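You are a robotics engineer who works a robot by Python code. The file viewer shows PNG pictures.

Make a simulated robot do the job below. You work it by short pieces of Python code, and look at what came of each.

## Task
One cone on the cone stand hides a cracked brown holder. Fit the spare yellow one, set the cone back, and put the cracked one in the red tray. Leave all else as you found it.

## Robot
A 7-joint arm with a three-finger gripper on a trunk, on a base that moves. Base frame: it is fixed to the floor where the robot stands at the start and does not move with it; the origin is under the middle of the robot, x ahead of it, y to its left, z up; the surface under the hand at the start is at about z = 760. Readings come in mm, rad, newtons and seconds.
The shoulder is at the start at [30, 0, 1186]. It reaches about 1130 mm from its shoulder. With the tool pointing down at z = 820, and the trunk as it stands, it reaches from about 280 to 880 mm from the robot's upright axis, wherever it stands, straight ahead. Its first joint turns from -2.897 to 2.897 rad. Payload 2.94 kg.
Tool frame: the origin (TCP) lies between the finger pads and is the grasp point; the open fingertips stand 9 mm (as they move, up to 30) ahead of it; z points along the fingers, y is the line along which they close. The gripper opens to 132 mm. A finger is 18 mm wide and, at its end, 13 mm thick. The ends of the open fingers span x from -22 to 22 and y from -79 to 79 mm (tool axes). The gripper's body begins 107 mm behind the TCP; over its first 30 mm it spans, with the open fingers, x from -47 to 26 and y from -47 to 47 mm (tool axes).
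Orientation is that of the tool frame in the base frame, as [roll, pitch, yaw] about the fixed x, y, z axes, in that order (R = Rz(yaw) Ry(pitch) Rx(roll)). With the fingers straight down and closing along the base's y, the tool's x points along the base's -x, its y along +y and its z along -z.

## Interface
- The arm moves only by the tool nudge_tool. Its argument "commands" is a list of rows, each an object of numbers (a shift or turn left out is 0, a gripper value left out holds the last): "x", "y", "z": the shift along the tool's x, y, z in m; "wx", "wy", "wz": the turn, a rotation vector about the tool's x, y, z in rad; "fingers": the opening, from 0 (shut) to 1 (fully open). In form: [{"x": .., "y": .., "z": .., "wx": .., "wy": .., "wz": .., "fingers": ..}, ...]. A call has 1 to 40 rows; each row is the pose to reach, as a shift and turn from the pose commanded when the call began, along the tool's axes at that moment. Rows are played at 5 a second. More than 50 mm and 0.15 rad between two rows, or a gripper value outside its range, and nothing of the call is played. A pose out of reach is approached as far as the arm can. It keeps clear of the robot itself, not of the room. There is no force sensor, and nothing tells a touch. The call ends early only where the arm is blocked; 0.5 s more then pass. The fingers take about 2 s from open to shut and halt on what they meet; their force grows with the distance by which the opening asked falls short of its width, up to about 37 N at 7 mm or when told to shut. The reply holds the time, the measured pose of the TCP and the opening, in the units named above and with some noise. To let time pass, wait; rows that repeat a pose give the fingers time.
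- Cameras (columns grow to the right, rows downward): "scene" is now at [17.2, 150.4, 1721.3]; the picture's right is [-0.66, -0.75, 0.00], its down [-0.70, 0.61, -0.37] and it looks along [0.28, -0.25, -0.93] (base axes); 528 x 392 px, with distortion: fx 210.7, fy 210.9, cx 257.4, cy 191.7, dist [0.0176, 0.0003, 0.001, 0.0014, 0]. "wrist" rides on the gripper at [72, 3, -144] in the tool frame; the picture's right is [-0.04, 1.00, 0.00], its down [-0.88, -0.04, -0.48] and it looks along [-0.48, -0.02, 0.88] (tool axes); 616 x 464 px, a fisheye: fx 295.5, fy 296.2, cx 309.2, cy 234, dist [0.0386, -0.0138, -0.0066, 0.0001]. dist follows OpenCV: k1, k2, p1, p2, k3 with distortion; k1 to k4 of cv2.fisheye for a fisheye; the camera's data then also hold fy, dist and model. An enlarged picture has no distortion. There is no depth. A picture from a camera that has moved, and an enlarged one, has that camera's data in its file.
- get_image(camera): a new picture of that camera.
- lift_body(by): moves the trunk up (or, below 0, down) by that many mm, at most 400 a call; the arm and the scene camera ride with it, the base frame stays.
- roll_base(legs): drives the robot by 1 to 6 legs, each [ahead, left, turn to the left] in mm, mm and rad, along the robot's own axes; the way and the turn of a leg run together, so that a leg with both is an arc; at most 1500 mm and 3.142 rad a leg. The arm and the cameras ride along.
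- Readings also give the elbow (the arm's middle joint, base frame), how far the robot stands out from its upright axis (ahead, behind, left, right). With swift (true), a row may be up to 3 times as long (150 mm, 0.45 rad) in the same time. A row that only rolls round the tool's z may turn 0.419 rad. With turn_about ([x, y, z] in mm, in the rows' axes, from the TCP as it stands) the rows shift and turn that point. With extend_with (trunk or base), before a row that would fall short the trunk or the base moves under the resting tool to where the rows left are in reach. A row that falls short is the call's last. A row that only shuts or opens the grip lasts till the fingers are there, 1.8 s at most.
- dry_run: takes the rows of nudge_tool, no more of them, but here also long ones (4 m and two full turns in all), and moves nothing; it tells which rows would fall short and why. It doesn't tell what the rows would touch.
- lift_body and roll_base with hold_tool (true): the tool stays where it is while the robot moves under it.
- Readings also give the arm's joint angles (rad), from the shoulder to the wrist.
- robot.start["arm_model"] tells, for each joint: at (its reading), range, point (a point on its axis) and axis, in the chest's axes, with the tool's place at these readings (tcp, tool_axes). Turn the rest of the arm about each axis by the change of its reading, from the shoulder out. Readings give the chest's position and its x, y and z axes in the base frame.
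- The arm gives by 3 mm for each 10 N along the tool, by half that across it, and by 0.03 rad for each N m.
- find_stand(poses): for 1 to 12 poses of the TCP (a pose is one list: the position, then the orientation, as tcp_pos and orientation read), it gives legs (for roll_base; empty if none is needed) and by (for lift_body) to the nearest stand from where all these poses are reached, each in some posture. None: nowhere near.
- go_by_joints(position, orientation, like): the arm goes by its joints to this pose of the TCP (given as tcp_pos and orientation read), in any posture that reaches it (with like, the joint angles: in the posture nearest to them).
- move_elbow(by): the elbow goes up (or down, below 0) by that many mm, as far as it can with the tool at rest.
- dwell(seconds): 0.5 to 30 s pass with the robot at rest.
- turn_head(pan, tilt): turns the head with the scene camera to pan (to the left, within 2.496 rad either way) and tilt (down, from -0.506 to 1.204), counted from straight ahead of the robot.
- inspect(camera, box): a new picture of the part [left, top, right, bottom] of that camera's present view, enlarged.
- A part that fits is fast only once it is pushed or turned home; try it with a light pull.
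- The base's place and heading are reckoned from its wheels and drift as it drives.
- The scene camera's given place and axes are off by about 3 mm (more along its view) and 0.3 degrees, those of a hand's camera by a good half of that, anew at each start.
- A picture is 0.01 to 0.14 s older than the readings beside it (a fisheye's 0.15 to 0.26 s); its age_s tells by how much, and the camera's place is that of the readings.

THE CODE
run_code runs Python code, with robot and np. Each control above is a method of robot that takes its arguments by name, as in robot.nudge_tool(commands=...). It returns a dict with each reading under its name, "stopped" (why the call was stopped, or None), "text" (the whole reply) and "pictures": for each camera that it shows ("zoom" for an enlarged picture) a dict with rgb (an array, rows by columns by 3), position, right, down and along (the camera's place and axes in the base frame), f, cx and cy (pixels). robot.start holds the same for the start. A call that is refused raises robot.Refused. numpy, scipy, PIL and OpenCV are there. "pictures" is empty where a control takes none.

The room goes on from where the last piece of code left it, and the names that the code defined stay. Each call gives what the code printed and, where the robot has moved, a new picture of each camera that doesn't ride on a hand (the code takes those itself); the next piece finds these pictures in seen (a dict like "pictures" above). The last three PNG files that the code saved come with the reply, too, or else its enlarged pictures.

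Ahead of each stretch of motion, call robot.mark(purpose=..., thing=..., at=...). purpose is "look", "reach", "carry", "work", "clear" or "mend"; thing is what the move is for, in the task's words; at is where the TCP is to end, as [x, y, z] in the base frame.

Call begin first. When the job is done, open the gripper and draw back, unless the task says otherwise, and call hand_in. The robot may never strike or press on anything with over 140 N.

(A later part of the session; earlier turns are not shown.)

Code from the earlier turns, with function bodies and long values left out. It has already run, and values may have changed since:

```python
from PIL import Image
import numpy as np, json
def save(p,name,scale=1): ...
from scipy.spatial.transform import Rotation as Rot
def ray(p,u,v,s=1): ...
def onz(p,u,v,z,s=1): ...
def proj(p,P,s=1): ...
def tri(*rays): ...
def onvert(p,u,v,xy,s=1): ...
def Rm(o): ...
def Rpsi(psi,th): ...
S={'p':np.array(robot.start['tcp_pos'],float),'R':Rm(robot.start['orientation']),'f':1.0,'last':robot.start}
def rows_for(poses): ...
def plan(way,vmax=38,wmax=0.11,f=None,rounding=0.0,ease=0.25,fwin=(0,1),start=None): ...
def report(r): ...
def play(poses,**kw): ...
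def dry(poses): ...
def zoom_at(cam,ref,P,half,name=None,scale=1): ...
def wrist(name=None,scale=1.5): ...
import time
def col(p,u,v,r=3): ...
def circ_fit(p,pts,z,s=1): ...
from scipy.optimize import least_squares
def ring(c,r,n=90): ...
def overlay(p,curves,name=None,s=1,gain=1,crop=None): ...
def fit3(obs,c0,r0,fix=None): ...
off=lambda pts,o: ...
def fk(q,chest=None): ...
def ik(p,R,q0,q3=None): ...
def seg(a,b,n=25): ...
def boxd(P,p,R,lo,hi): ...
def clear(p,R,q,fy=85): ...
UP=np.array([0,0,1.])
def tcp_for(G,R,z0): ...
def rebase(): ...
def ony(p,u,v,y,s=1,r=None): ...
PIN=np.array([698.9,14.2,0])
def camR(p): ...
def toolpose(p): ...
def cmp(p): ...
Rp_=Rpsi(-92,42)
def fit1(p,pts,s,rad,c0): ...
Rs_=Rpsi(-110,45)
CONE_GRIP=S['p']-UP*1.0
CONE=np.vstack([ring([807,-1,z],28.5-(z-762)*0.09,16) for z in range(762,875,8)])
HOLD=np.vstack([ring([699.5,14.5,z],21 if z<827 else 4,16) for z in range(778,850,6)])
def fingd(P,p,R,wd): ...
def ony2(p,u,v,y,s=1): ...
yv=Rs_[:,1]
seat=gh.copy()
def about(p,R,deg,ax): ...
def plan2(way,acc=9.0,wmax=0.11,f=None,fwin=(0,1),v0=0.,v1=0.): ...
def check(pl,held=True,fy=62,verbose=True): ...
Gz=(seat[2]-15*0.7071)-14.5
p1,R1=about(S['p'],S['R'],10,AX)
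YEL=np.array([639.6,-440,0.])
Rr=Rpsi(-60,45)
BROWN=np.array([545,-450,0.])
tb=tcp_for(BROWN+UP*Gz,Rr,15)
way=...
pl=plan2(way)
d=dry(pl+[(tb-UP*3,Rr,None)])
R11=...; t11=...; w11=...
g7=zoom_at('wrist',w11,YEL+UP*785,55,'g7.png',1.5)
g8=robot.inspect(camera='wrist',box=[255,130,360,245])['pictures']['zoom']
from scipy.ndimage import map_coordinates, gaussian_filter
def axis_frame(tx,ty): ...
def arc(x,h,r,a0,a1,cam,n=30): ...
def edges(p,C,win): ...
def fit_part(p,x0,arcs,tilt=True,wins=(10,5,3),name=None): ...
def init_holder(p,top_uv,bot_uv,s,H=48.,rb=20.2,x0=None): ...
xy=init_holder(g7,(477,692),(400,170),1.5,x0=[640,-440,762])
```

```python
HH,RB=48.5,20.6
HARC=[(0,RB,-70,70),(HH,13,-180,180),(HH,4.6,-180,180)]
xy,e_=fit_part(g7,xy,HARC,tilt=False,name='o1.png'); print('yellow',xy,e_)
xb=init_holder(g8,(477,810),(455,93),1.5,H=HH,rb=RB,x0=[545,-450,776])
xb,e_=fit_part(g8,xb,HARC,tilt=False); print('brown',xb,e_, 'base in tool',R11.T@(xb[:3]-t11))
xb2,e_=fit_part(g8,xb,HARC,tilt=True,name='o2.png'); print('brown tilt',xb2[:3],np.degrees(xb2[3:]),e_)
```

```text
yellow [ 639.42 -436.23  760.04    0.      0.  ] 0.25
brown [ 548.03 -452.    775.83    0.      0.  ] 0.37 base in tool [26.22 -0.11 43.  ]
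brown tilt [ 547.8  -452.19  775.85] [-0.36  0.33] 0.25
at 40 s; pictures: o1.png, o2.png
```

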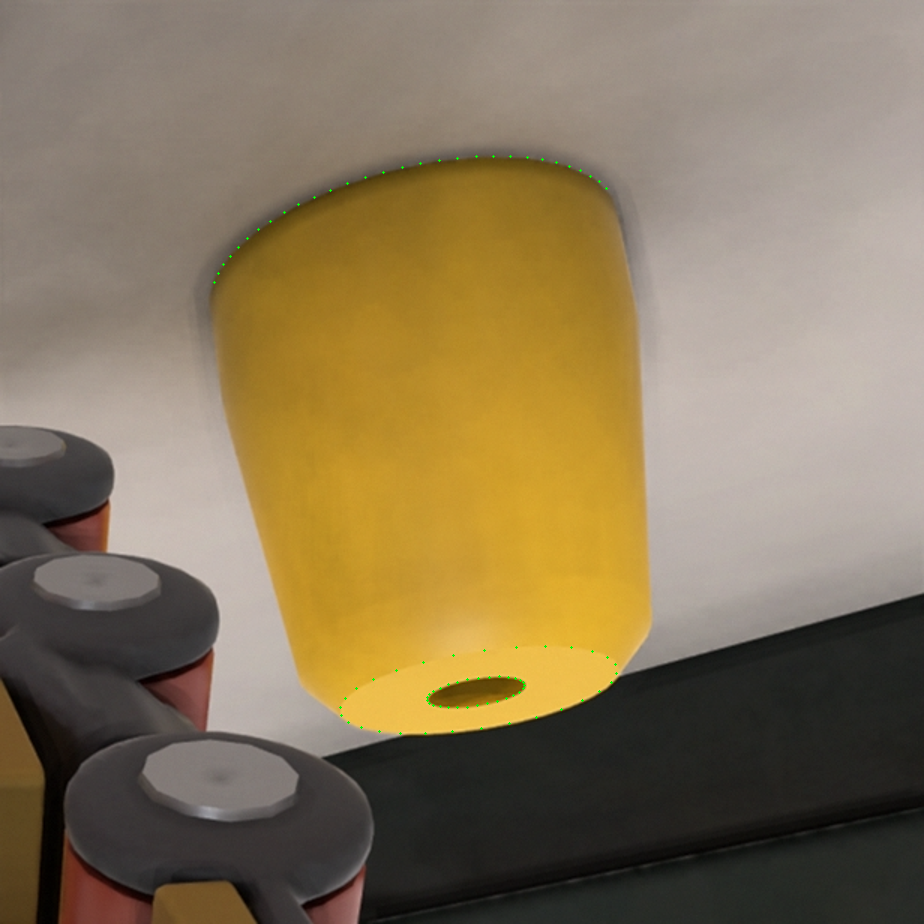

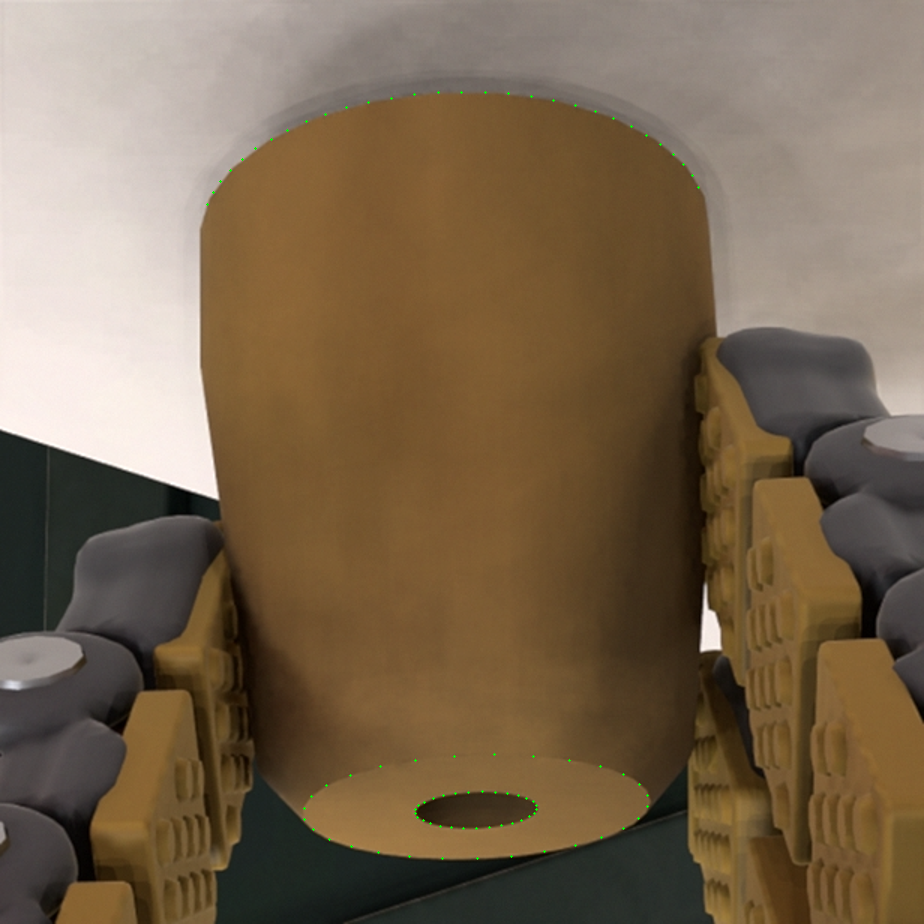

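```python
BASE_TOOL=R11.T@(xb[:3]-t11)
OFF=t11-S['p']
down=S['p']-UP*16.2
Ry=Rpsi(-55,45)
gy=xy[:3]-Ry@BASE_TOOL-OFF
robot.mark(purpose='carry',thing='cracked brown holder',at=down.round(1).tolist())
r=play([(S['p']-UP*h,Rr,None) for h in (4,10,14,16.2)]+[(down,Rr,None),(down,Rr,0.45)])
BR_XY=xb[:2].copy()
pl=plan2([(down-Rr[:,2]*78,Rr,30,26),(gy-Ry[:,2]*72,Ry,30,30),(gy-Ry[:,2]*36,Ry,0,20)],f=0.46)
BRP=np.vstack([ring([*BR_XY,z],20.6-max(0,z-772)*0.11,16) for z in range(760,810,6)])
YP=np.vstack([ring([*xy[:2],z],20.6-max(0,z-772)*0.11,16) for z in range(760,810,6)])
check(pl,verbose=False,fy=55)
cl=[(fingd(BRP,p+OFF,R,f*132),fingd(YP,p+OFF,R,f*132)) for p,R,f in pl]; print(cl)
assert np.min(cl)>6
robot.mark(purpose='reach',thing='spare yellow holder',at=gy.round(1).tolist())
r=play(pl)
time.sleep(0.4)
w12=wrist('w12.png'); t12,R12=cmp(w12)
k1=zoom_at('wrist',w12,xy[:3]+UP*24,55,'k1.png',1.5)
xy2,e_=fit_part(k1,xy,HARC,tilt=False,wins=(22,10,5,3),name='o1.png'); print('yellow',xy2,e_)
```

```text
stopped None | t 41.8 tcp [541.2, -442.6, 807.1] err [ 1.5  -1.79 -2.64] rot err(mrad) [ 3.72 -5.69  1.39] width 59.7
  joints [0.593, 0.201, 1.471, 0.97, -2.206, 0.386, 2.578] elbow [250.2, -143.6, 1343.3] chest [4.7, -1.4, 1185.2]
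rows 10 min (forearm axis-sheet, hand-sheet, hand-bar, wrist-wall, held) [ 89  51 153 293 249]
[(np.float64(11.0), np.float64(20.5)), (np.float64(12.7), np.float64(26.0)), (np.float64(20.1), np.float64(40.1)), (np.float64(38.3), np.float64(60.9)), (np.float64(39.1), np.float64(63.6)), (np.float64(30.0), np.float64(54.2)), (np.float64(24.4), np.float64(44.0)), (np.float64(18.5), np.float64(31.6)), (np.float64(17.3), np.float64(22.8)), (np.float64(17.3), np.float64(20.0))]
stopped None | t 44.8 tcp [618.1, -407.2, 832.6] err [ 2.52 -2.3  -3.03] rot err(mrad) [ 5.48  1.58 -0.83] width 60.5
  joints [0.487, 0.281, 1.314, 0.99, -2.044, 0.365, 2.423] elbow [281.4, -133.1, 1352.3] chest [5.6, -1.2, 1188.3]
cam-derived tcp [ 618.15 -405.84  832.81] minus cmd [ 2.56 -0.94 -2.82] rot [ 3.97  0.03 -1.21]
yellow [ 638.91 -438.32  759.35    0.      0.  ] 0.24
at 45 s; pictures: scene, w12.png, k1.png, o1.png
```

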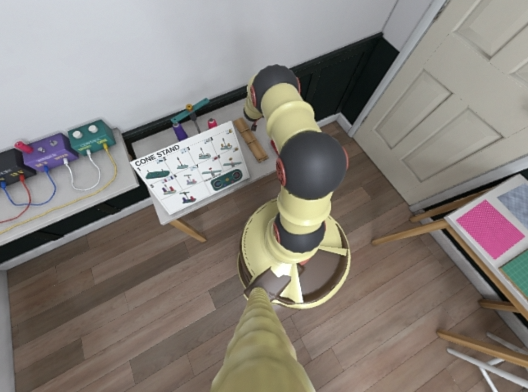

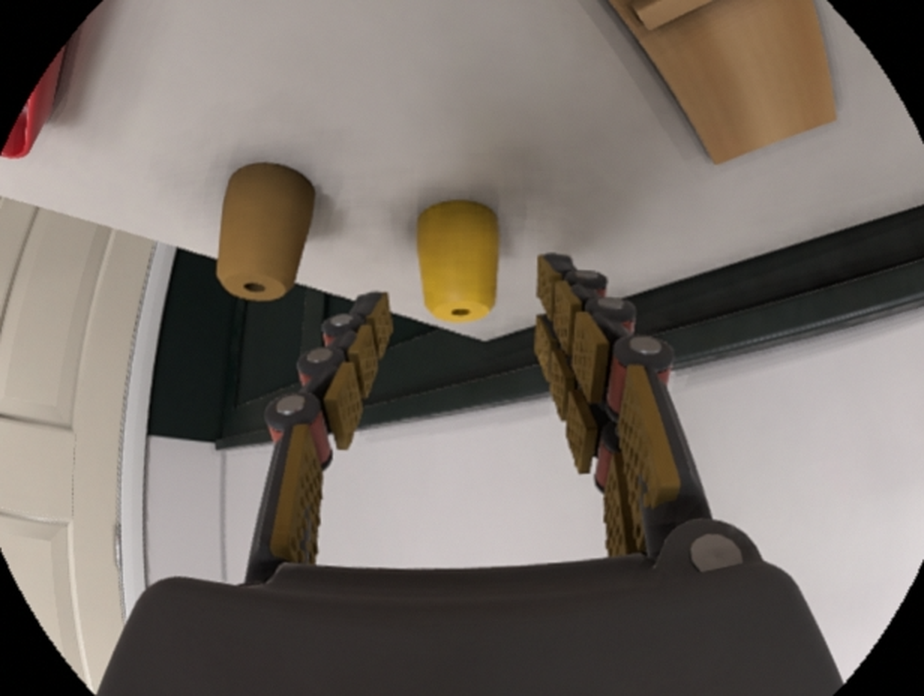

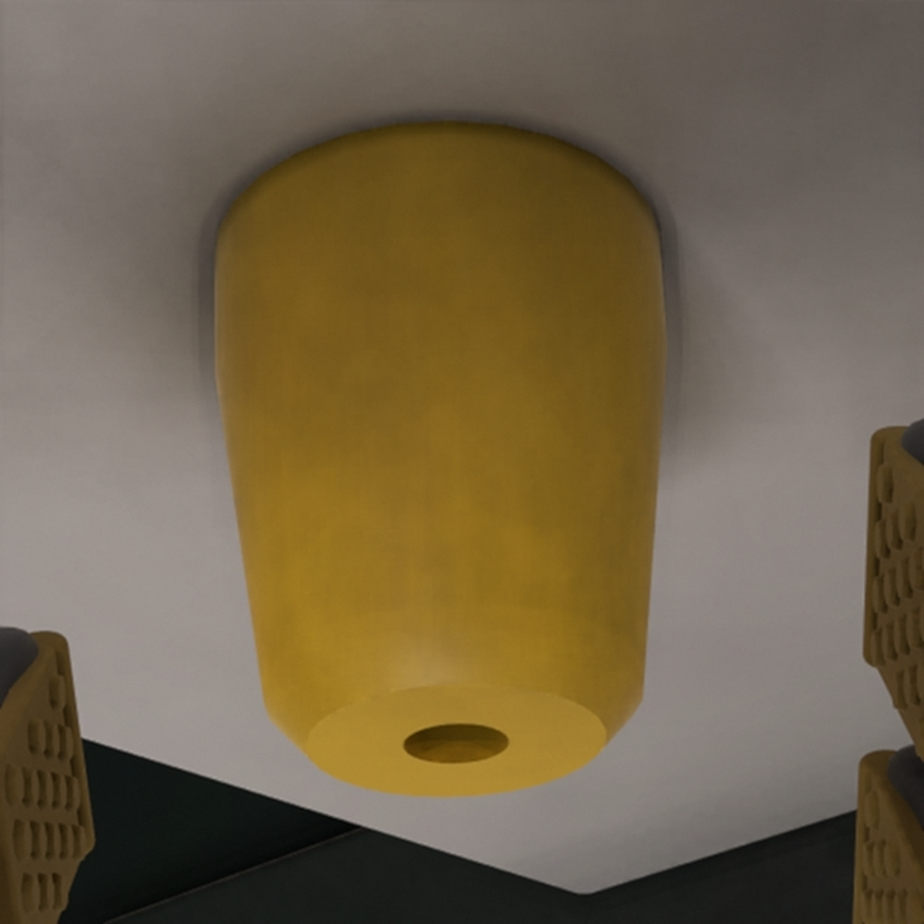

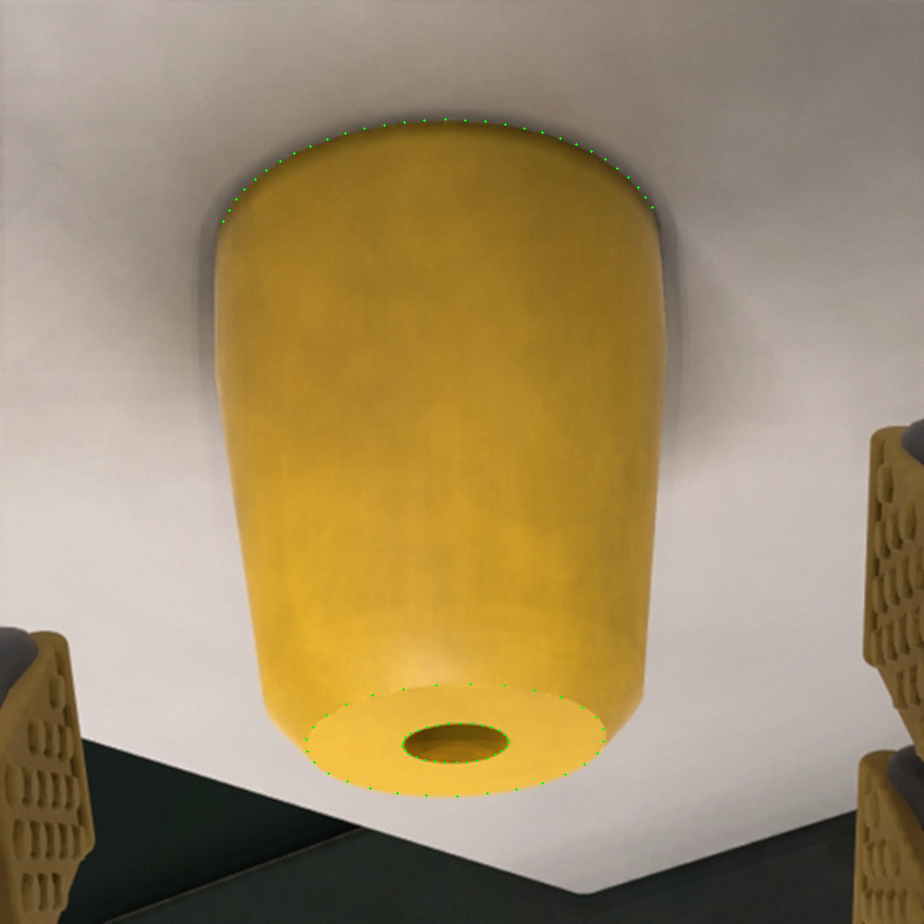

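```python
gy=S['p']+(xy2[:3]-R12@BASE_TOOL-t12)
pl=plan2([(gy,Ry,0,16)],acc=7,f=0.41,fwin=(0.3,1))+[(gy,Ry,0.235)]*3
robot.mark(purpose='reach',thing='spare yellow holder',at=gy.round(1).tolist())
r=play(pl)
time.sleep(0.4)
w13=wrist('w13.png'); t13,R13=cmp(w13)
k2=robot.inspect(camera='wrist',box=[255,130,360,245])['pictures']['zoom']
x0=np.r_[t13+R13@BASE_TOOL,0,0]
xh,e_=fit_part(k2,x0,HARC,tilt=False,wins=(22,10,5,3)); print('yellow in tool',R13.T@(xh[:3]-t13),e_)
xh2,e_=fit_part(k2,xh,HARC,tilt=True,name='o1.png'); print('tilt',R13.T@(xh2[:3]-t13),np.degrees(xh2[3:]),e_)
```

```text
stopped None | t 47.5 tcp [633.0, -431.1, 809.4] err [ 3.35 -3.31 -1.76] rot err(mrad) [ 3.83 -1.29  0.58] width 35.9
  joints [0.511, 0.396, 1.292, 0.885, -2.056, 0.351, 2.414] elbow [296.1, -147.4, 1328.8] chest [5.8, -1.5, 1188.3]
cam-derived tcp [ 630.8  -429.84  807.8 ] minus cmd [ 1.15 -2.06 -3.36] rot [ 0.76 -2.13 -1.65]
yellow in tool [25.67 -0.38 41.1 ] 0.25
tilt [25.61 -0.52 41.09] [-0.32  0.05] 0.24
at 48 s; pictures: scene, w13.png, o1.png
```

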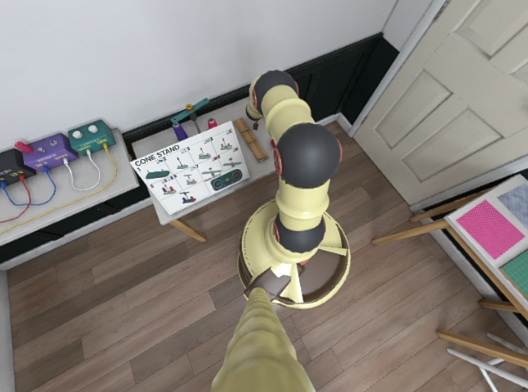

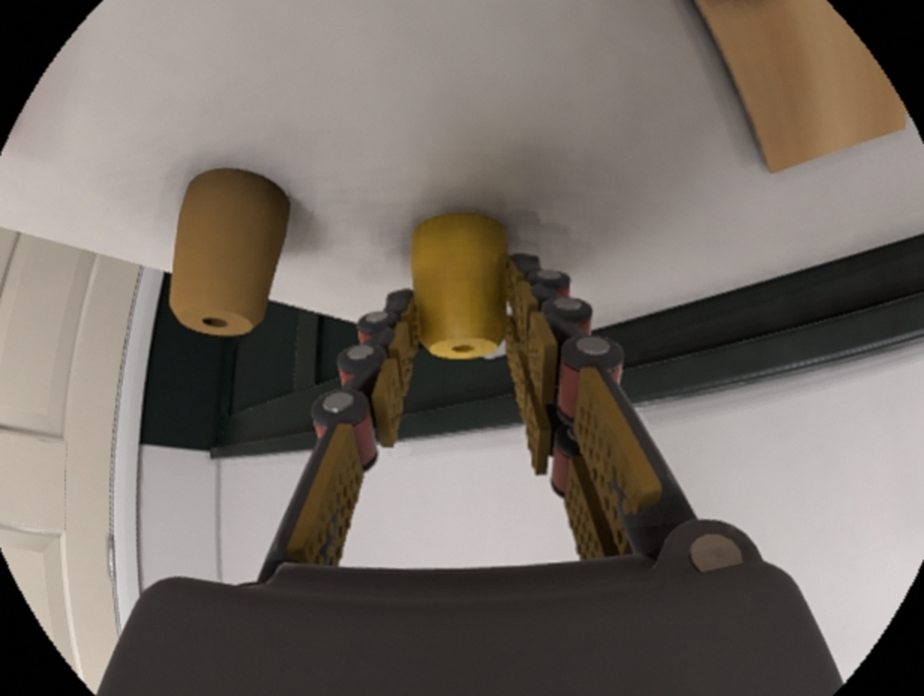

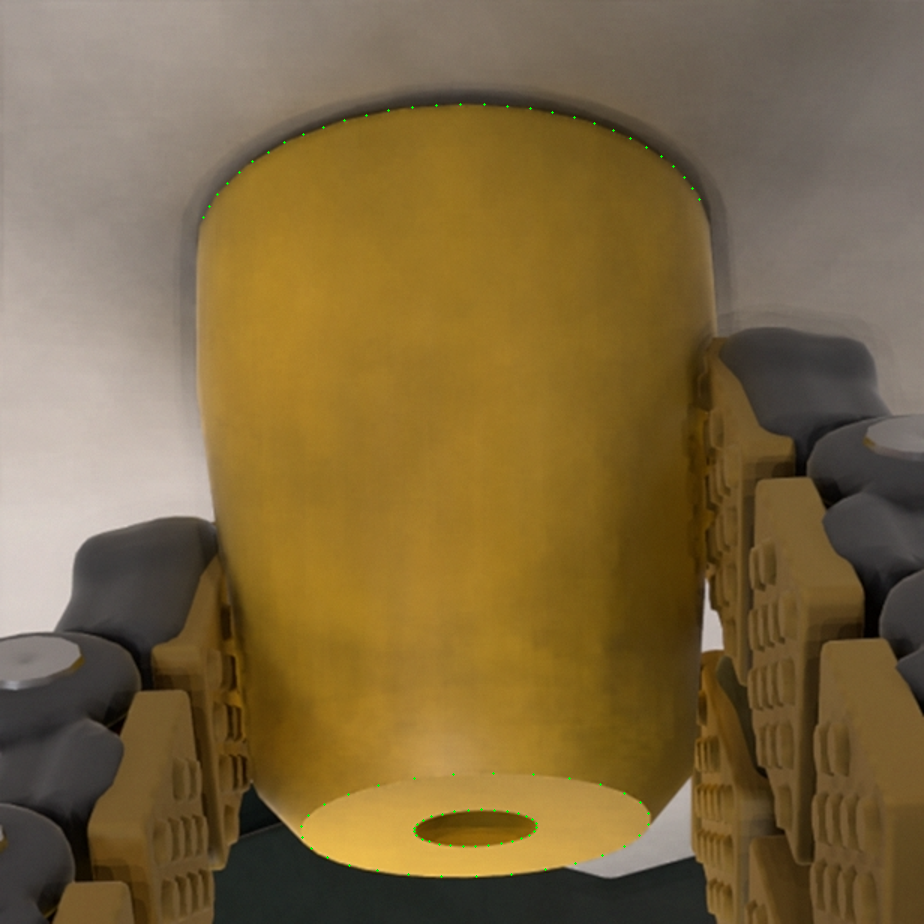

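```python
YB=R13.T@(xh[:3]-t13)
seat_y=seat+Rs_@(BASE_TOOL-YB)
above=seat_y+UP*94
way=[(S['p']+UP*70+[-3,-8,0],Ry,40,24),([640,-400,1140],Rpsi(-66,45),130,46),([737,80,1150],Rpsi(-102,45),75,46),([740,108,995],Rs_,50,42),(above+Rs_[:,2]*-0.0,Rs_,0,26)]
pl=plan2(way); check(pl,fy=55)
d=dry(pl+[(seat_y-UP*5,Rs_,None)])
```

```text
[ 629. -428.  815.] [0.51, 0.39, 1.29, 0.9, -2.05, 0.35, 2.4] (109, 121, 164, 274, 322)
[ 629. -430.  828.] [0.51, 0.36, 1.27, 0.93, -2.03, 0.35, 2.38] (112, 117, 162, 274, 317)
[ 628. -432.  850.] [0.52, 0.33, 1.24, 0.98, -2.0, 0.34, 2.35] (118, 111, 161, 275, 308)
[ 628. -433.  879.] [0.52, 0.29, 1.18, 1.06, -1.94, 0.34, 2.29] (126, 103, 158, 274, 296)
[ 629. -431.  917.] [0.51, 0.26, 1.08, 1.17, -1.84, 0.34, 2.21] (138, 96, 152, 272, 280)
[ 631. -425.  961.] [0.49, 0.24, 0.96, 1.28, -1.69, 0.37, 2.09] (159, 82, 148, 268, 264)
[ 633. -419. 1006.] [0.46, 0.22, 0.83, 1.37, -1.53, 0.4, 1.96] (183, 84, 151, 264, 254)
[ 636. -409. 1050.] [0.44, 0.21, 0.73, 1.43, -1.37, 0.45, 1.84] (208, 105, 147, 259, 245)
[ 641. -389. 1090.] [0.39, 0.19, 0.65, 1.46, -1.22, 0.54, 1.75] (231, 123, 144, 254, 226)
[ 648. -357. 1120.] [0.32, 0.18, 0.6, 1.47, -1.12, 0.65, 1.73] (249, 128, 143, 248, 198)
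[ 657. -317. 1137.] [0.24, 0.19, 0.58, 1.45, -1.05, 0.77, 1.76] (262, 136, 144, 241, 164)
[ 666. -273. 1143.] [0.15, 0.21, 0.56, 1.42, -1.01, 0.88, 1.82] (269, 144, 128, 236, 126)
[ 675. -229. 1144.] [0.07, 0.25, 0.55, 1.38, -0.96, 0.98, 1.88] (272, 144, 108, 230, 90)
[ 684. -185. 1144.] [-0.01, 0.29, 0.52, 1.33, -0.91, 1.09, 1.93] (275, 130, 90, 224, 63)
[ 692. -140. 1145.] [-0.08, 0.35, 0.5, 1.27, -0.87, 1.19, 1.98] (278, 127, 86, 218, 55)
[ 701.  -96. 1146.] [-0.14, 0.42, 0.47, 1.2, -0.82, 1.29, 2.02] (281, 126, 69, 212, 41)
[ 710.  -52. 1147.] [-0.2, 0.5, 0.43, 1.11, -0.77, 1.4, 2.06] (285, 124, 67, 205, 36)
[ 719.   -8. 1148.] [-0.25, 0.59, 0.38, 1.02, -0.73, 1.5, 2.1] (288, 123, 78, 199, 46)
[ 728.   36. 1146.] [-0.3, 0.7, 0.33, 0.9, -0.69, 1.61, 2.14] (289, 120, 87, 192, 57)
[ 735.   72. 1124.] [-0.33, 0.82, 0.28, 0.8, -0.65, 1.7, 2.19] (274, 106, 78, 185, 47)
[ 738.   91. 1087.] [-0.35, 0.91, 0.26, 0.73, -0.63, 1.72, 2.25] (247, 90, 64, 178, 39)
[ 739.   99. 1047.] [-0.35, 0.99, 0.26, 0.69, -0.6, 1.72, 2.29] (219, 85, 43, 172, 44)
[ 737.   99. 1009.] [-0.35, 1.04, 0.27, 0.67, -0.59, 1.7, 2.34] (196, 84, 38, 168, 44)
[731.  88. 980.] [-0.34, 1.03, 0.3, 0.7, -0.58, 1.66, 2.37] (178, 84, 41, 168, 37)
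[723.  71. 960.] [-0.32, 1.0, 0.34, 0.74, -0.59, 1.6, 2.39] (166, 83, 41, 172, 36)
[715.  53. 944.] [-0.3, 0.97, 0.38, 0.79, -0.6, 1.55, 2.41] (156, 81, 39, 175, 43)
[709.  38. 930.] [-0.28, 0.95, 0.41, 0.82, -0.61, 1.51, 2.42] (149, 79, 38, 178, 56)
[705.  29. 922.] [-0.27, 0.94, 0.43, 0.84, -0.62, 1.48, 2.43] (145, 79, 37, 180, 55)
[703.  26. 919.] [-0.27, 0.94, 0.43, 0.84, -0.62, 1.47, 2.43] (144, 79, 36, 181, 54)
rows 29 min (forearm axis-sheet, hand-sheet, hand-bar, wrist-wall, held) [109  79  36 168  36]
every row is in reach
at 48 s; pictures: scene
```

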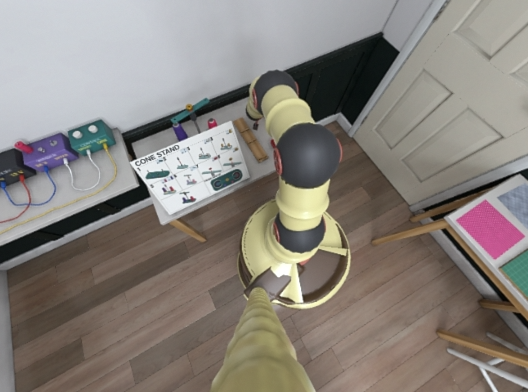

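```python
robot.mark(purpose='carry',thing='spare yellow holder',at=above.round(1).tolist())
r=play(pl)
time.sleep(0.5)
w14=wrist('w14.png'); t14,R14=cmp(w14)
k3=robot.inspect(camera='wrist',box=[255,130,360,245])['pictures']['zoom']
x0=np.r_[t14+R14@YB,0,0]
xh,e_=fit_part(k3,x0,HARC,tilt=False,wins=(10,5,3)); print('yellow',xh[:3],'in tool',R14.T@(xh[:3]-t14),e_)
xh2,e_=fit_part(k3,xh,HARC,tilt=True); print('tilt',xh2[:3],np.degrees(xh2[3:]),e_)
k4=zoom_at('wrist',w14,PIN+UP*815,75,'k4.png',1.6)
overlay(k4,[seg(xh[:3],xh[:3]-UP*100,26),ring([xh[0],xh[1],785.5],35),ring([xh[0],xh[1],849],2.1,12)],'o1.png',s=1.6,gain=1.5)
```

```text
stopped None | t 54.2 tcp [703.8, 22.8, 917.9] err [ 0.47 -3.11 -0.8 ] rot err(mrad) [ 2.88  0.9  -1.56] width 35.9
  joints [-0.265, 0.902, 0.48, 0.829, -0.618, 1.466, 2.426] elbow [417.6, 107.6, 1328.1] chest [7.4, 2.6, 1187.6]
cam-derived tcp [704.26  25.3  917.02] minus cmd [ 0.93 -0.6  -1.68] rot [3.58 2.08 0.3 ]
yellow [700.25  15.13 869.84] in tool [25.53 -0.14 41.16] 0.38
tilt [699.92  15.26 869.84] [0.19 0.5 ] 0.23
at 54 s; pictures: scene, w14.png, k4.png, o1.png
```

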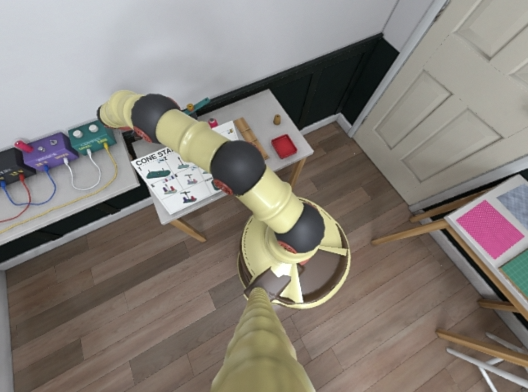

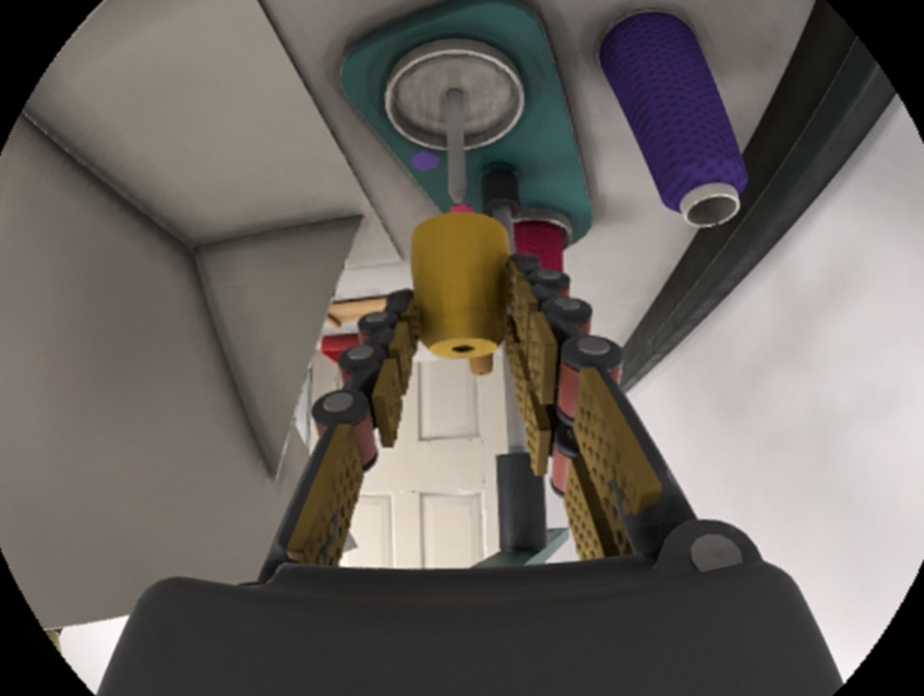

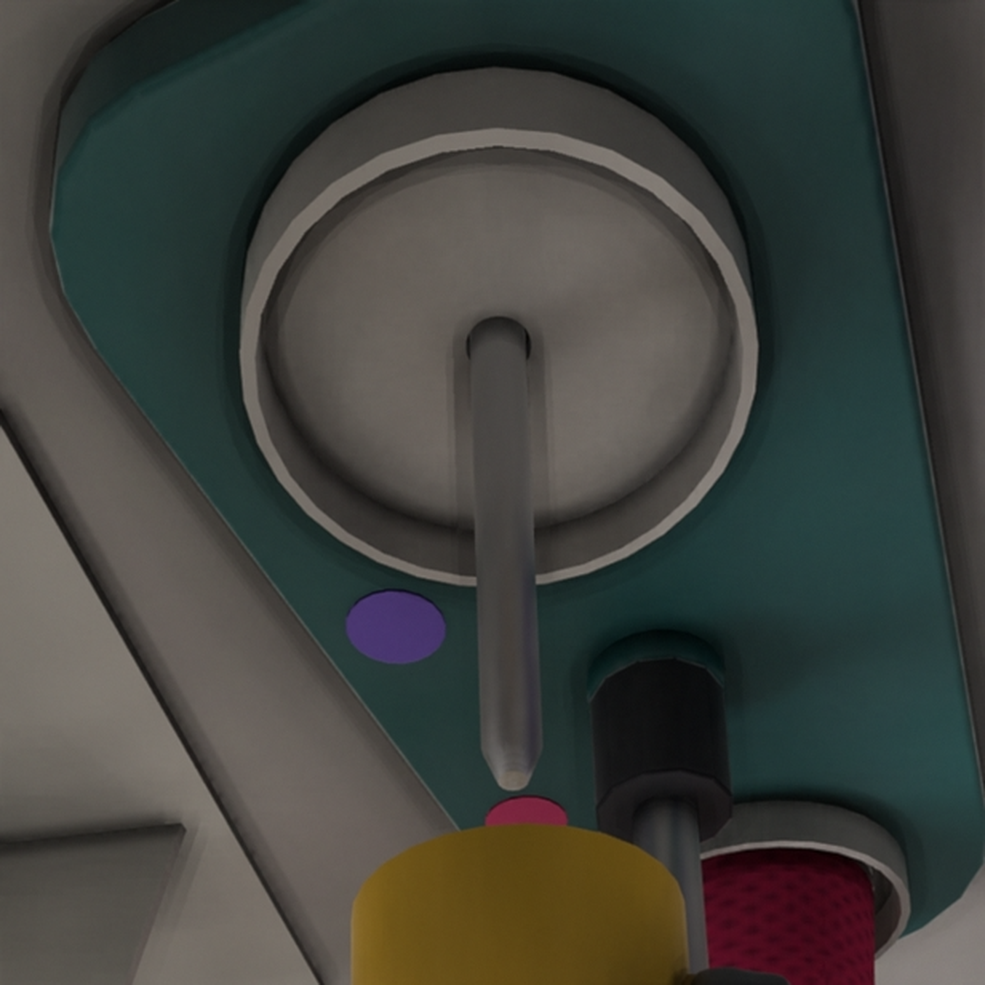

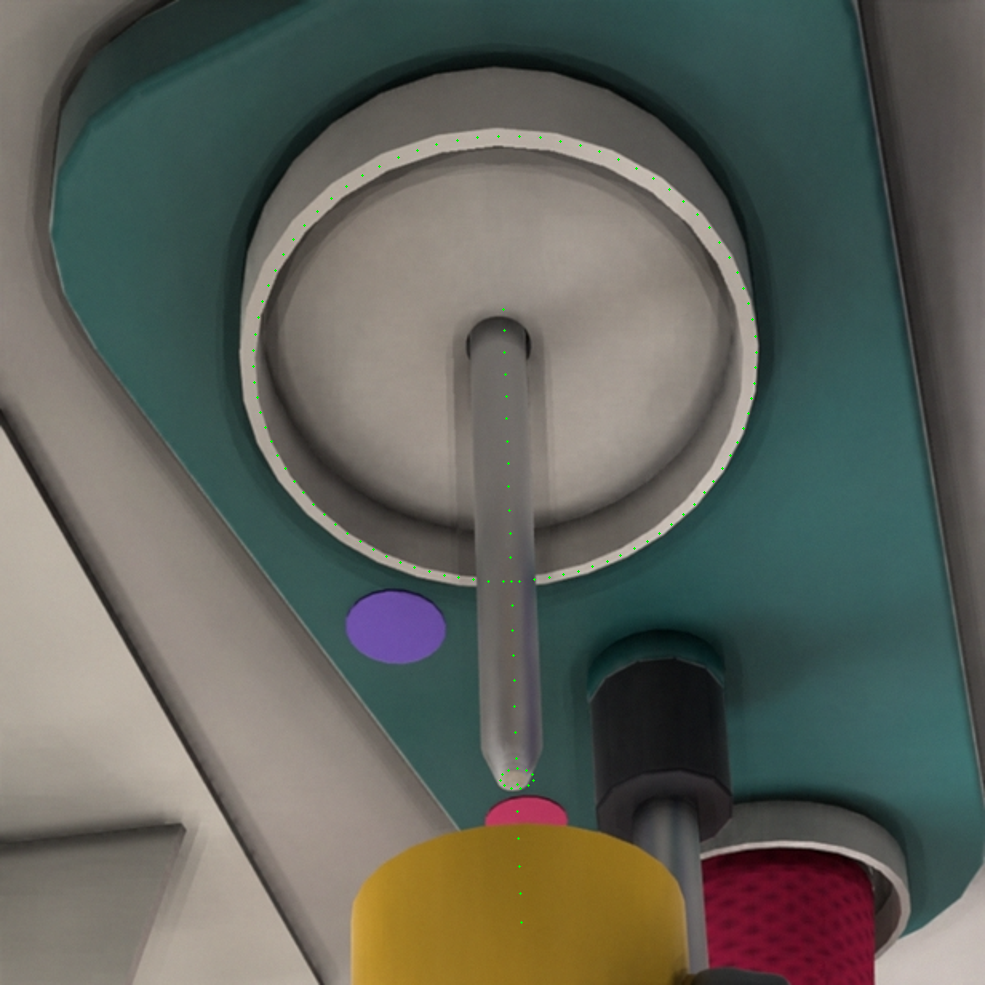

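```python
base_=S['p']-yv*0.4-UP*93
robot.mark(purpose='work',thing='spare yellow holder',at=base_.round(1).tolist())
pl=[(base_+UP*h,Rs_,None) for h in (89,82,76,71,66,58,46,33,21,11,5,1,-2.5,-5.5)]
r=play(pl)
time.sleep(0.4)
w15=wrist('w15.png'); t15,R15=cmp(w15)
k5=zoom_at('wrist',w15,PIN+UP*812,95,'k5.png',1.6)
```

```text
stopped None | t 57.2 tcp [704.1, 23.6, 825.0] err [ 1.14 -2.44  4.8 ] rot err(mrad) [-2.13 -1.17 -1.9 ] width 35.9
  joints [-0.265, 1.077, 0.473, 0.733, -0.625, 1.41, 2.47] elbow [433.5, 110.5, 1257.8] chest [5.7, 1.8, 1188.0]
cam-derived tcp [703.94  25.37 823.88] minus cmd [ 0.98 -0.67  3.67] rot [-1.69 -1.49 -0.45]
at 57 s; pictures: scene, w15.png, k5.png
```

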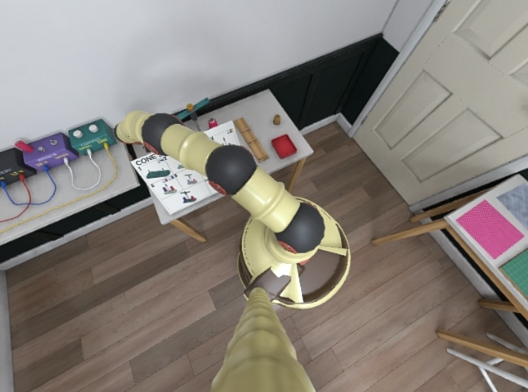

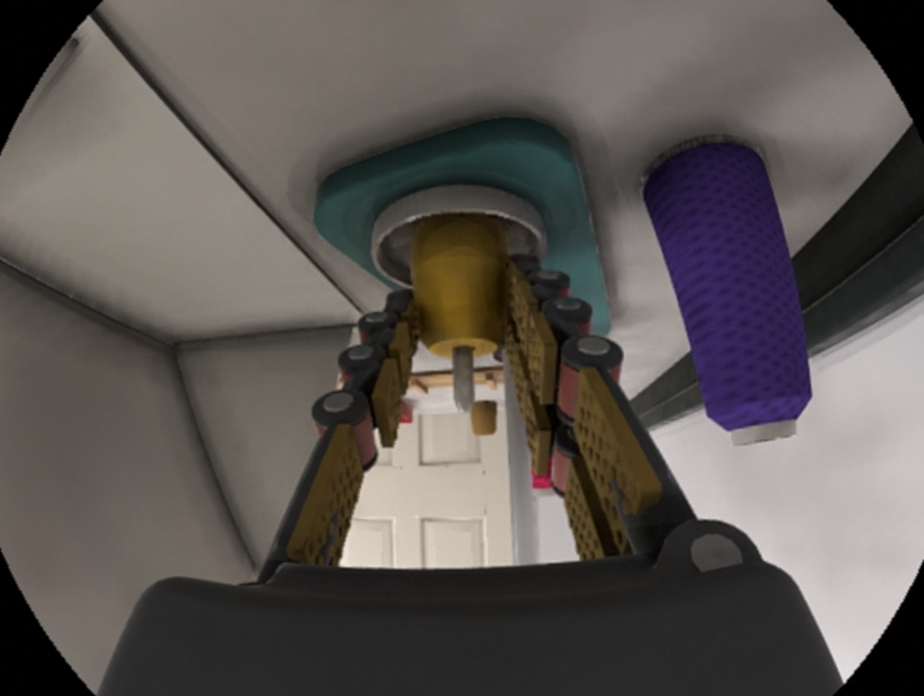

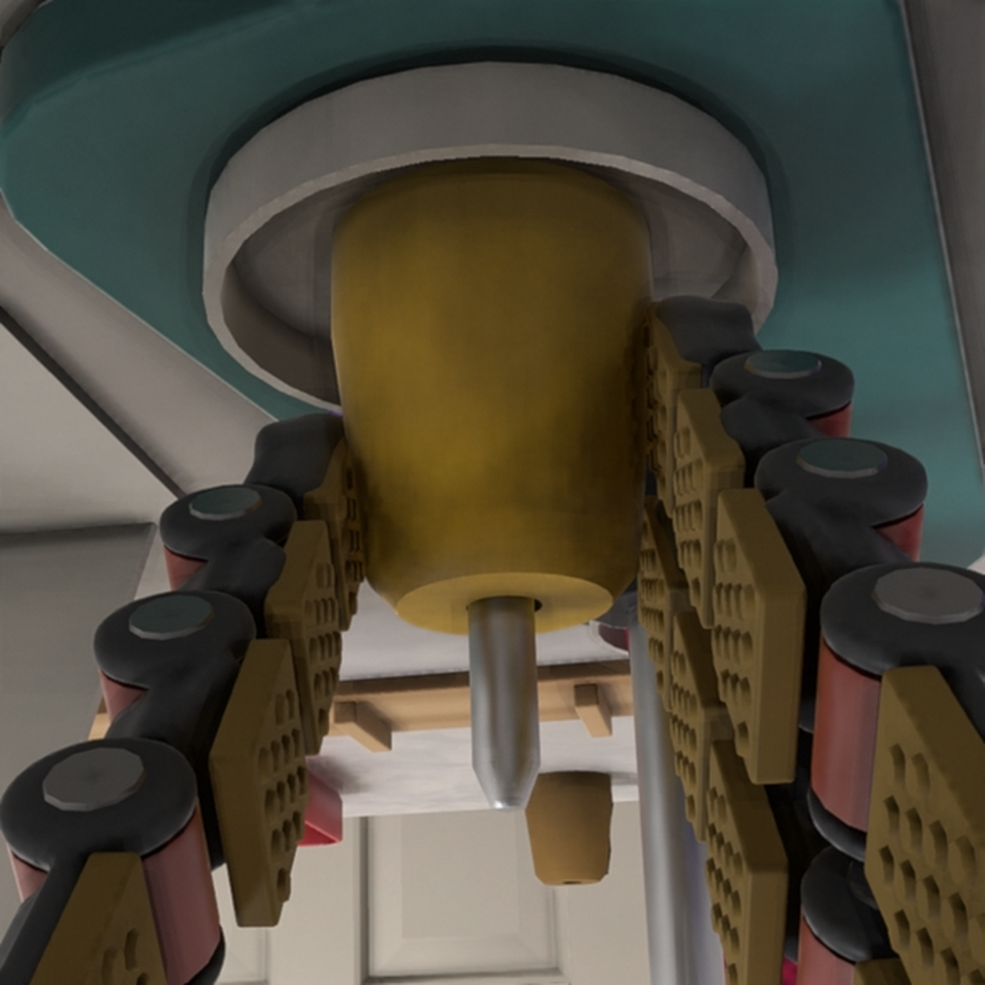

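```python
robot.mark(purpose='work',thing='spare yellow holder (light pull)',at=(base_+UP*3.5).round(1).tolist())
r=play([(base_+UP*h,Rs_,None) for h in (-2,1.5,3.5)])
time.sleep(0.4)
w16=wrist(); t16,R16=cmp(w16)
bx=[235,110,385,290]
k6=robot.inspect(camera='wrist',box=bx)['pictures']['zoom']; save(k6,'k6.png',1.6)
d_=np.hstack([w15['rgb'][105:285,235:380],w16['rgb'][105:285,235:380]]).astype(float)
Image.fromarray(np.clip(d_*1.6,0,255).astype(np.uint8)).resize((1160,720),Image.BICUBIC).save('h2.png')
```

```text
stopped None | t 58.3 tcp [705.1, 24.0, 829.0] err [ 2.14 -2.04 -0.2 ] rot err(mrad) [1.7  0.58 0.14] width 35.9
  joints [-0.265, 1.059, 0.478, 0.747, -0.623, 1.408, 2.468] elbow [434.5, 110.2, 1264.5] chest [7.4, 2.9, 1187.4]
cam-derived tcp [705.46  25.7  828.85] minus cmd [ 2.5  -0.34 -0.35] rot [ 1.36 -1.3   1.88]
at 58 s; pictures: scene, k6.png, h2.png
```

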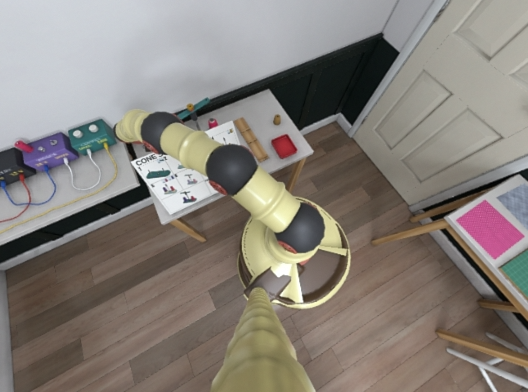

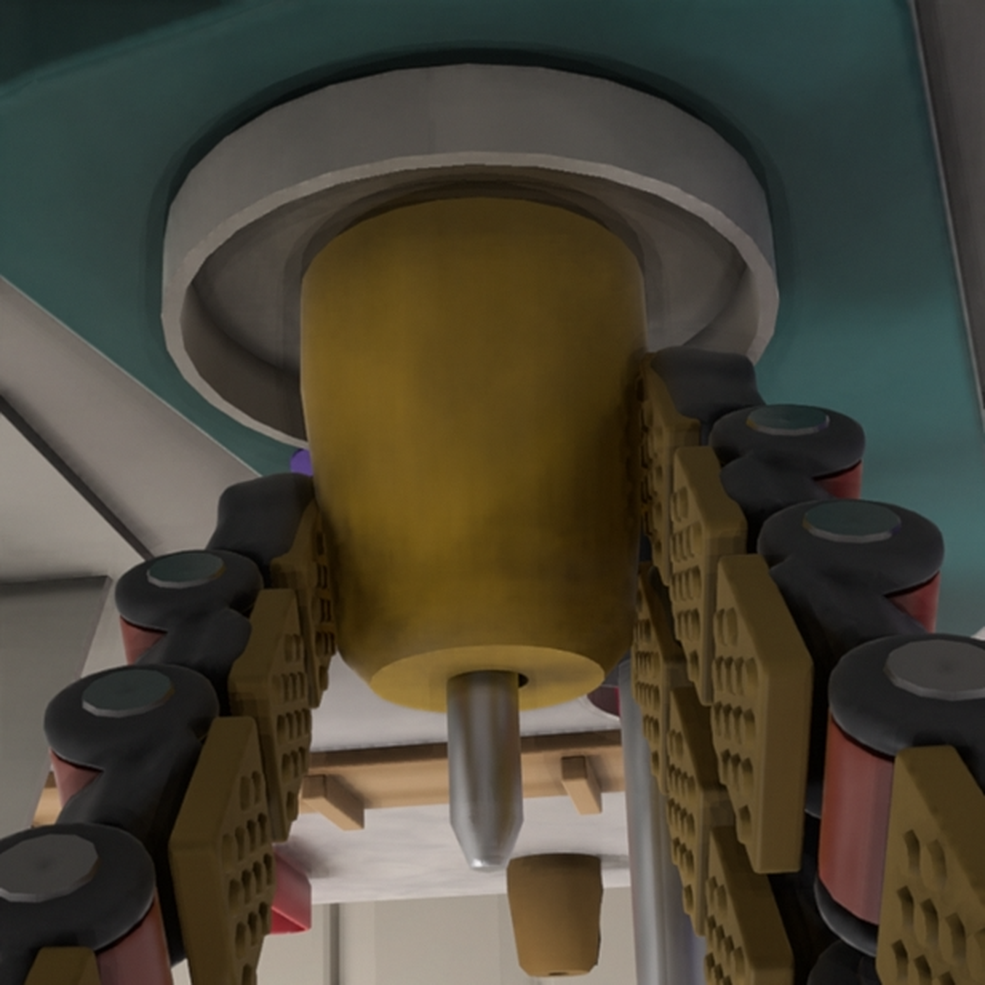

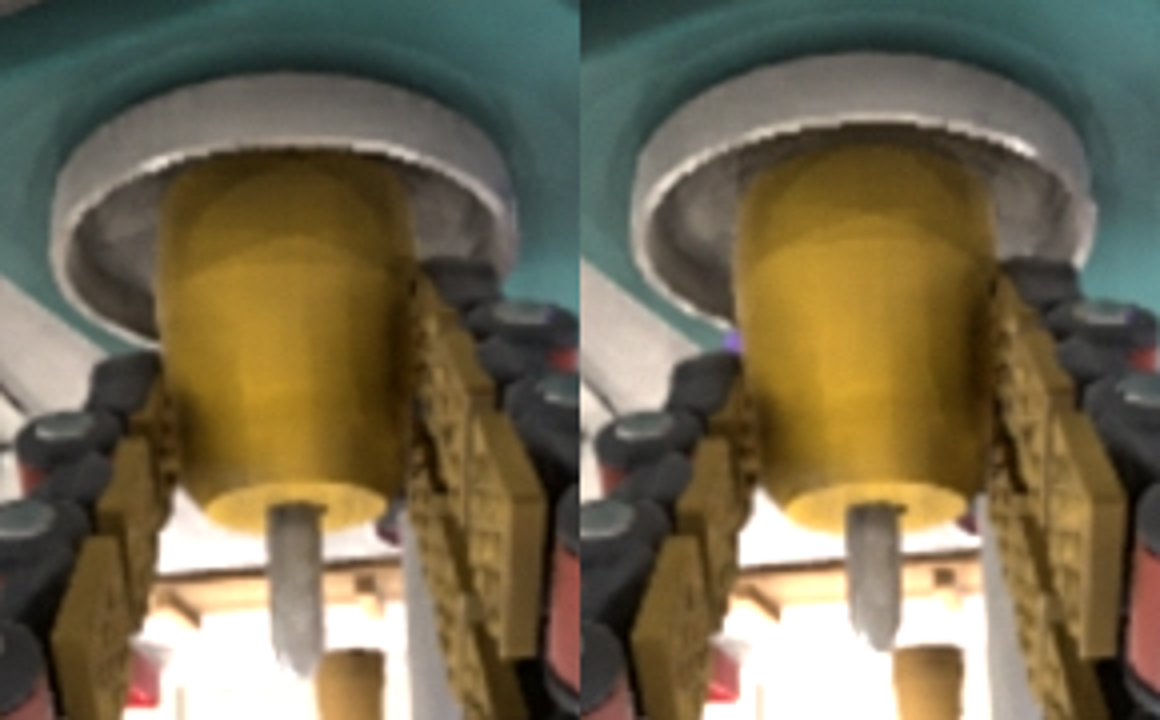

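```python
b0=base_-yv*0.5
robot.mark(purpose='work',thing='spare yellow holder (lift clear, press home)',at=b0.round(1).tolist())
pl=[(b0+UP*h,Rs_,None) for h in (10,24,42,60,72,77,77,73,68,60,46,31,18,8,2,-3,-6.5,-8.5)]
r=play(pl)
time.sleep(0.4)
w17=wrist(); t17,R17=cmp(w17)
k7=robot.inspect(camera='wrist',box=bx)['pictures']['zoom']; save(k7,'k7.png',1.6)
```

```text
stopped None | t 62.1 tcp [704.7, 25.3, 823.3] err [ 2.21 -0.91  6.1 ] rot err(mrad) [-4.25 -1.14 -1.19] width 35.9
  joints [-0.267, 1.087, 0.468, 0.728, -0.627, 1.415, 2.47] elbow [436.5, 110.2, 1254.5] chest [3.5, 3.2, 1187.9]
cam-derived tcp [704.78  25.36 823.47] minus cmd [ 2.3  -0.86  6.26] rot [-4.57 -0.01 -0.98]
at 62 s; pictures: scene, k7.png
```

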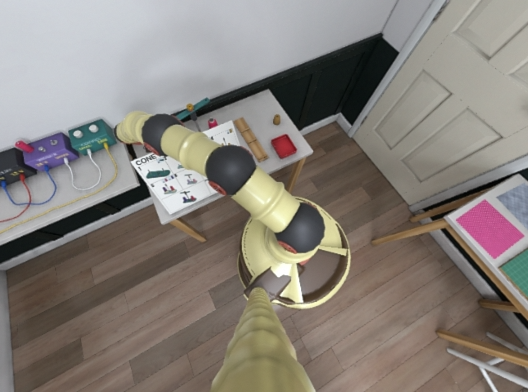

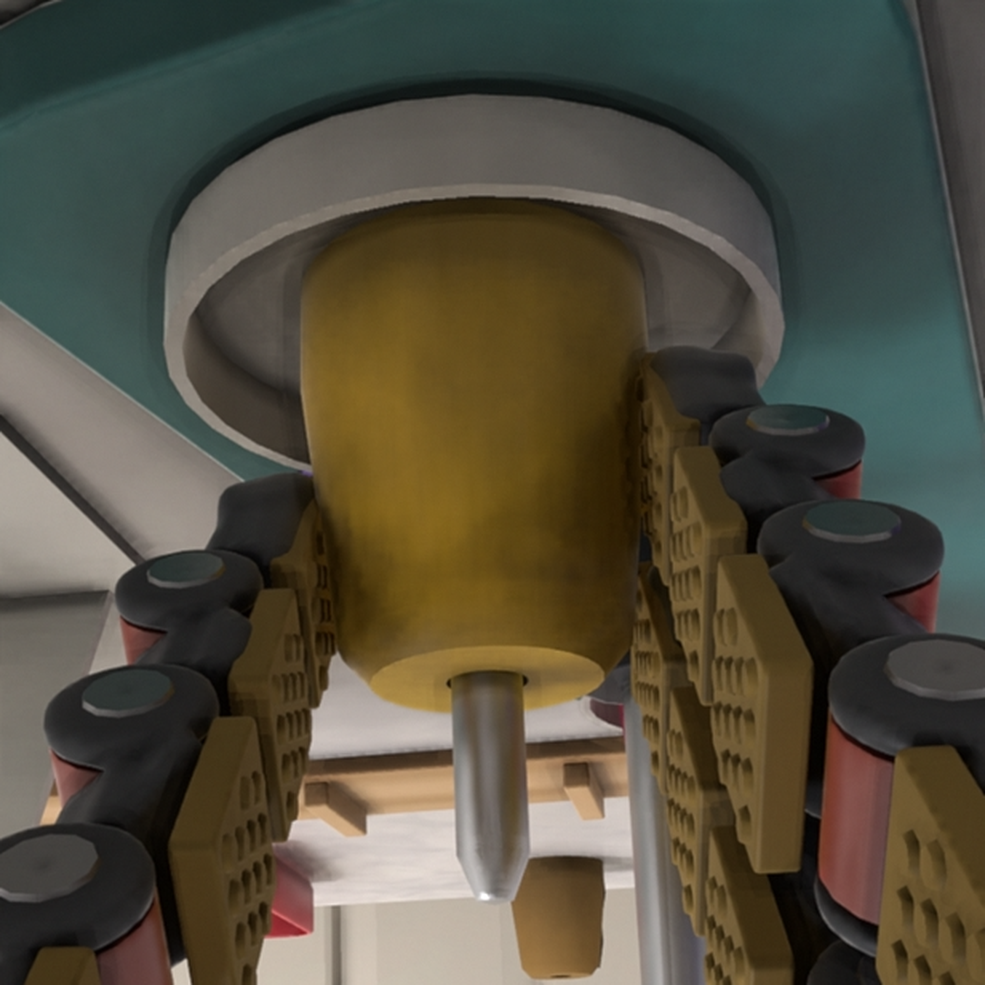

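```python
rel=b0-UP*0.5
robot.mark(purpose='clear',thing='spare yellow holder',at=(rel-Rs_[:,2]*80).round(1).tolist())
r=play([(b0-UP*4,Rs_,None),(rel,Rs_,None),(rel,Rs_,0.45)])
cg=CONE_GRIP-UP*1.0
pl=plan2([(rel-Rs_[:,2]*100,Rs_,35,28),(cg-Rp_[:,2]*100,Rp_,35,30),(cg-Rp_[:,2]*55,Rp_,0,22)],f=0.56,fwin=(0.2,0.7))
check(pl,verbose=False)
cl=[(fingd(CONE,p,R,f*132),fingd(HOLD,p,R,f*132)) for p,R,f in pl]; print(np.array(cl).T)
assert np.min(cl)>6
robot.mark(purpose='reach',thing='purple cone',at=cg.round(1).tolist())
r=play(pl)
time.sleep(0.4)
w18=wrist('w18.png'); t18,R18=cmp(w18)
m1=zoom_at('wrist',w18,[807,-1,818],100,'m1.png',1.5)
m2=zoom_at('wrist',w18,PIN+UP*812,65,'m2.png',1.4)
```

```text
stopped None | t 63.4 tcp [704.9, 23.4, 825.5] err [ 2.41 -2.81  0.3 ] rot err(mrad) [ 0.89 -4.54  1.22] width 59.4
  joints [-0.265, 1.063, 0.48, 0.747, -0.627, 1.401, 2.477] elbow [437.8, 110.0, 1261.2] chest [8.7, 3.1, 1187.8]
rows 11 min (forearm axis-sheet, hand-sheet, hand-bar, wrist-wall, held) [ 94  89  76 134  -1]
[[30.8 31.2 33.3 35.2 34.1 34.8 42.5 43.1 33.6 26.3 24.4]
 [ 7.6  7.6 14.7 36.3 59.5 71.9 74.2 69.9 57.6 48.4 45.4]]
stopped None | t 66.1 tcp [811.6, 49.5, 876.1] err [ 1.78 -2.49 -0.5 ] rot err(mrad) [-1.28 -1.02  1.29] width 73.7
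  joints [-0.305, 1.251, 0.281, 0.543, -0.785, 1.459, 2.169] elbow [444.2, 132.0, 1225.3] chest [8.9, 3.0, 1189.2]
cam-derived tcp [811.54  50.29 874.4 ] minus cmd [ 1.73 -1.7  -2.2 ] rot [-2.93 -1.   -0.68]
at 66 s; pictures: scene, w18.png, m1.png, m2.png
```

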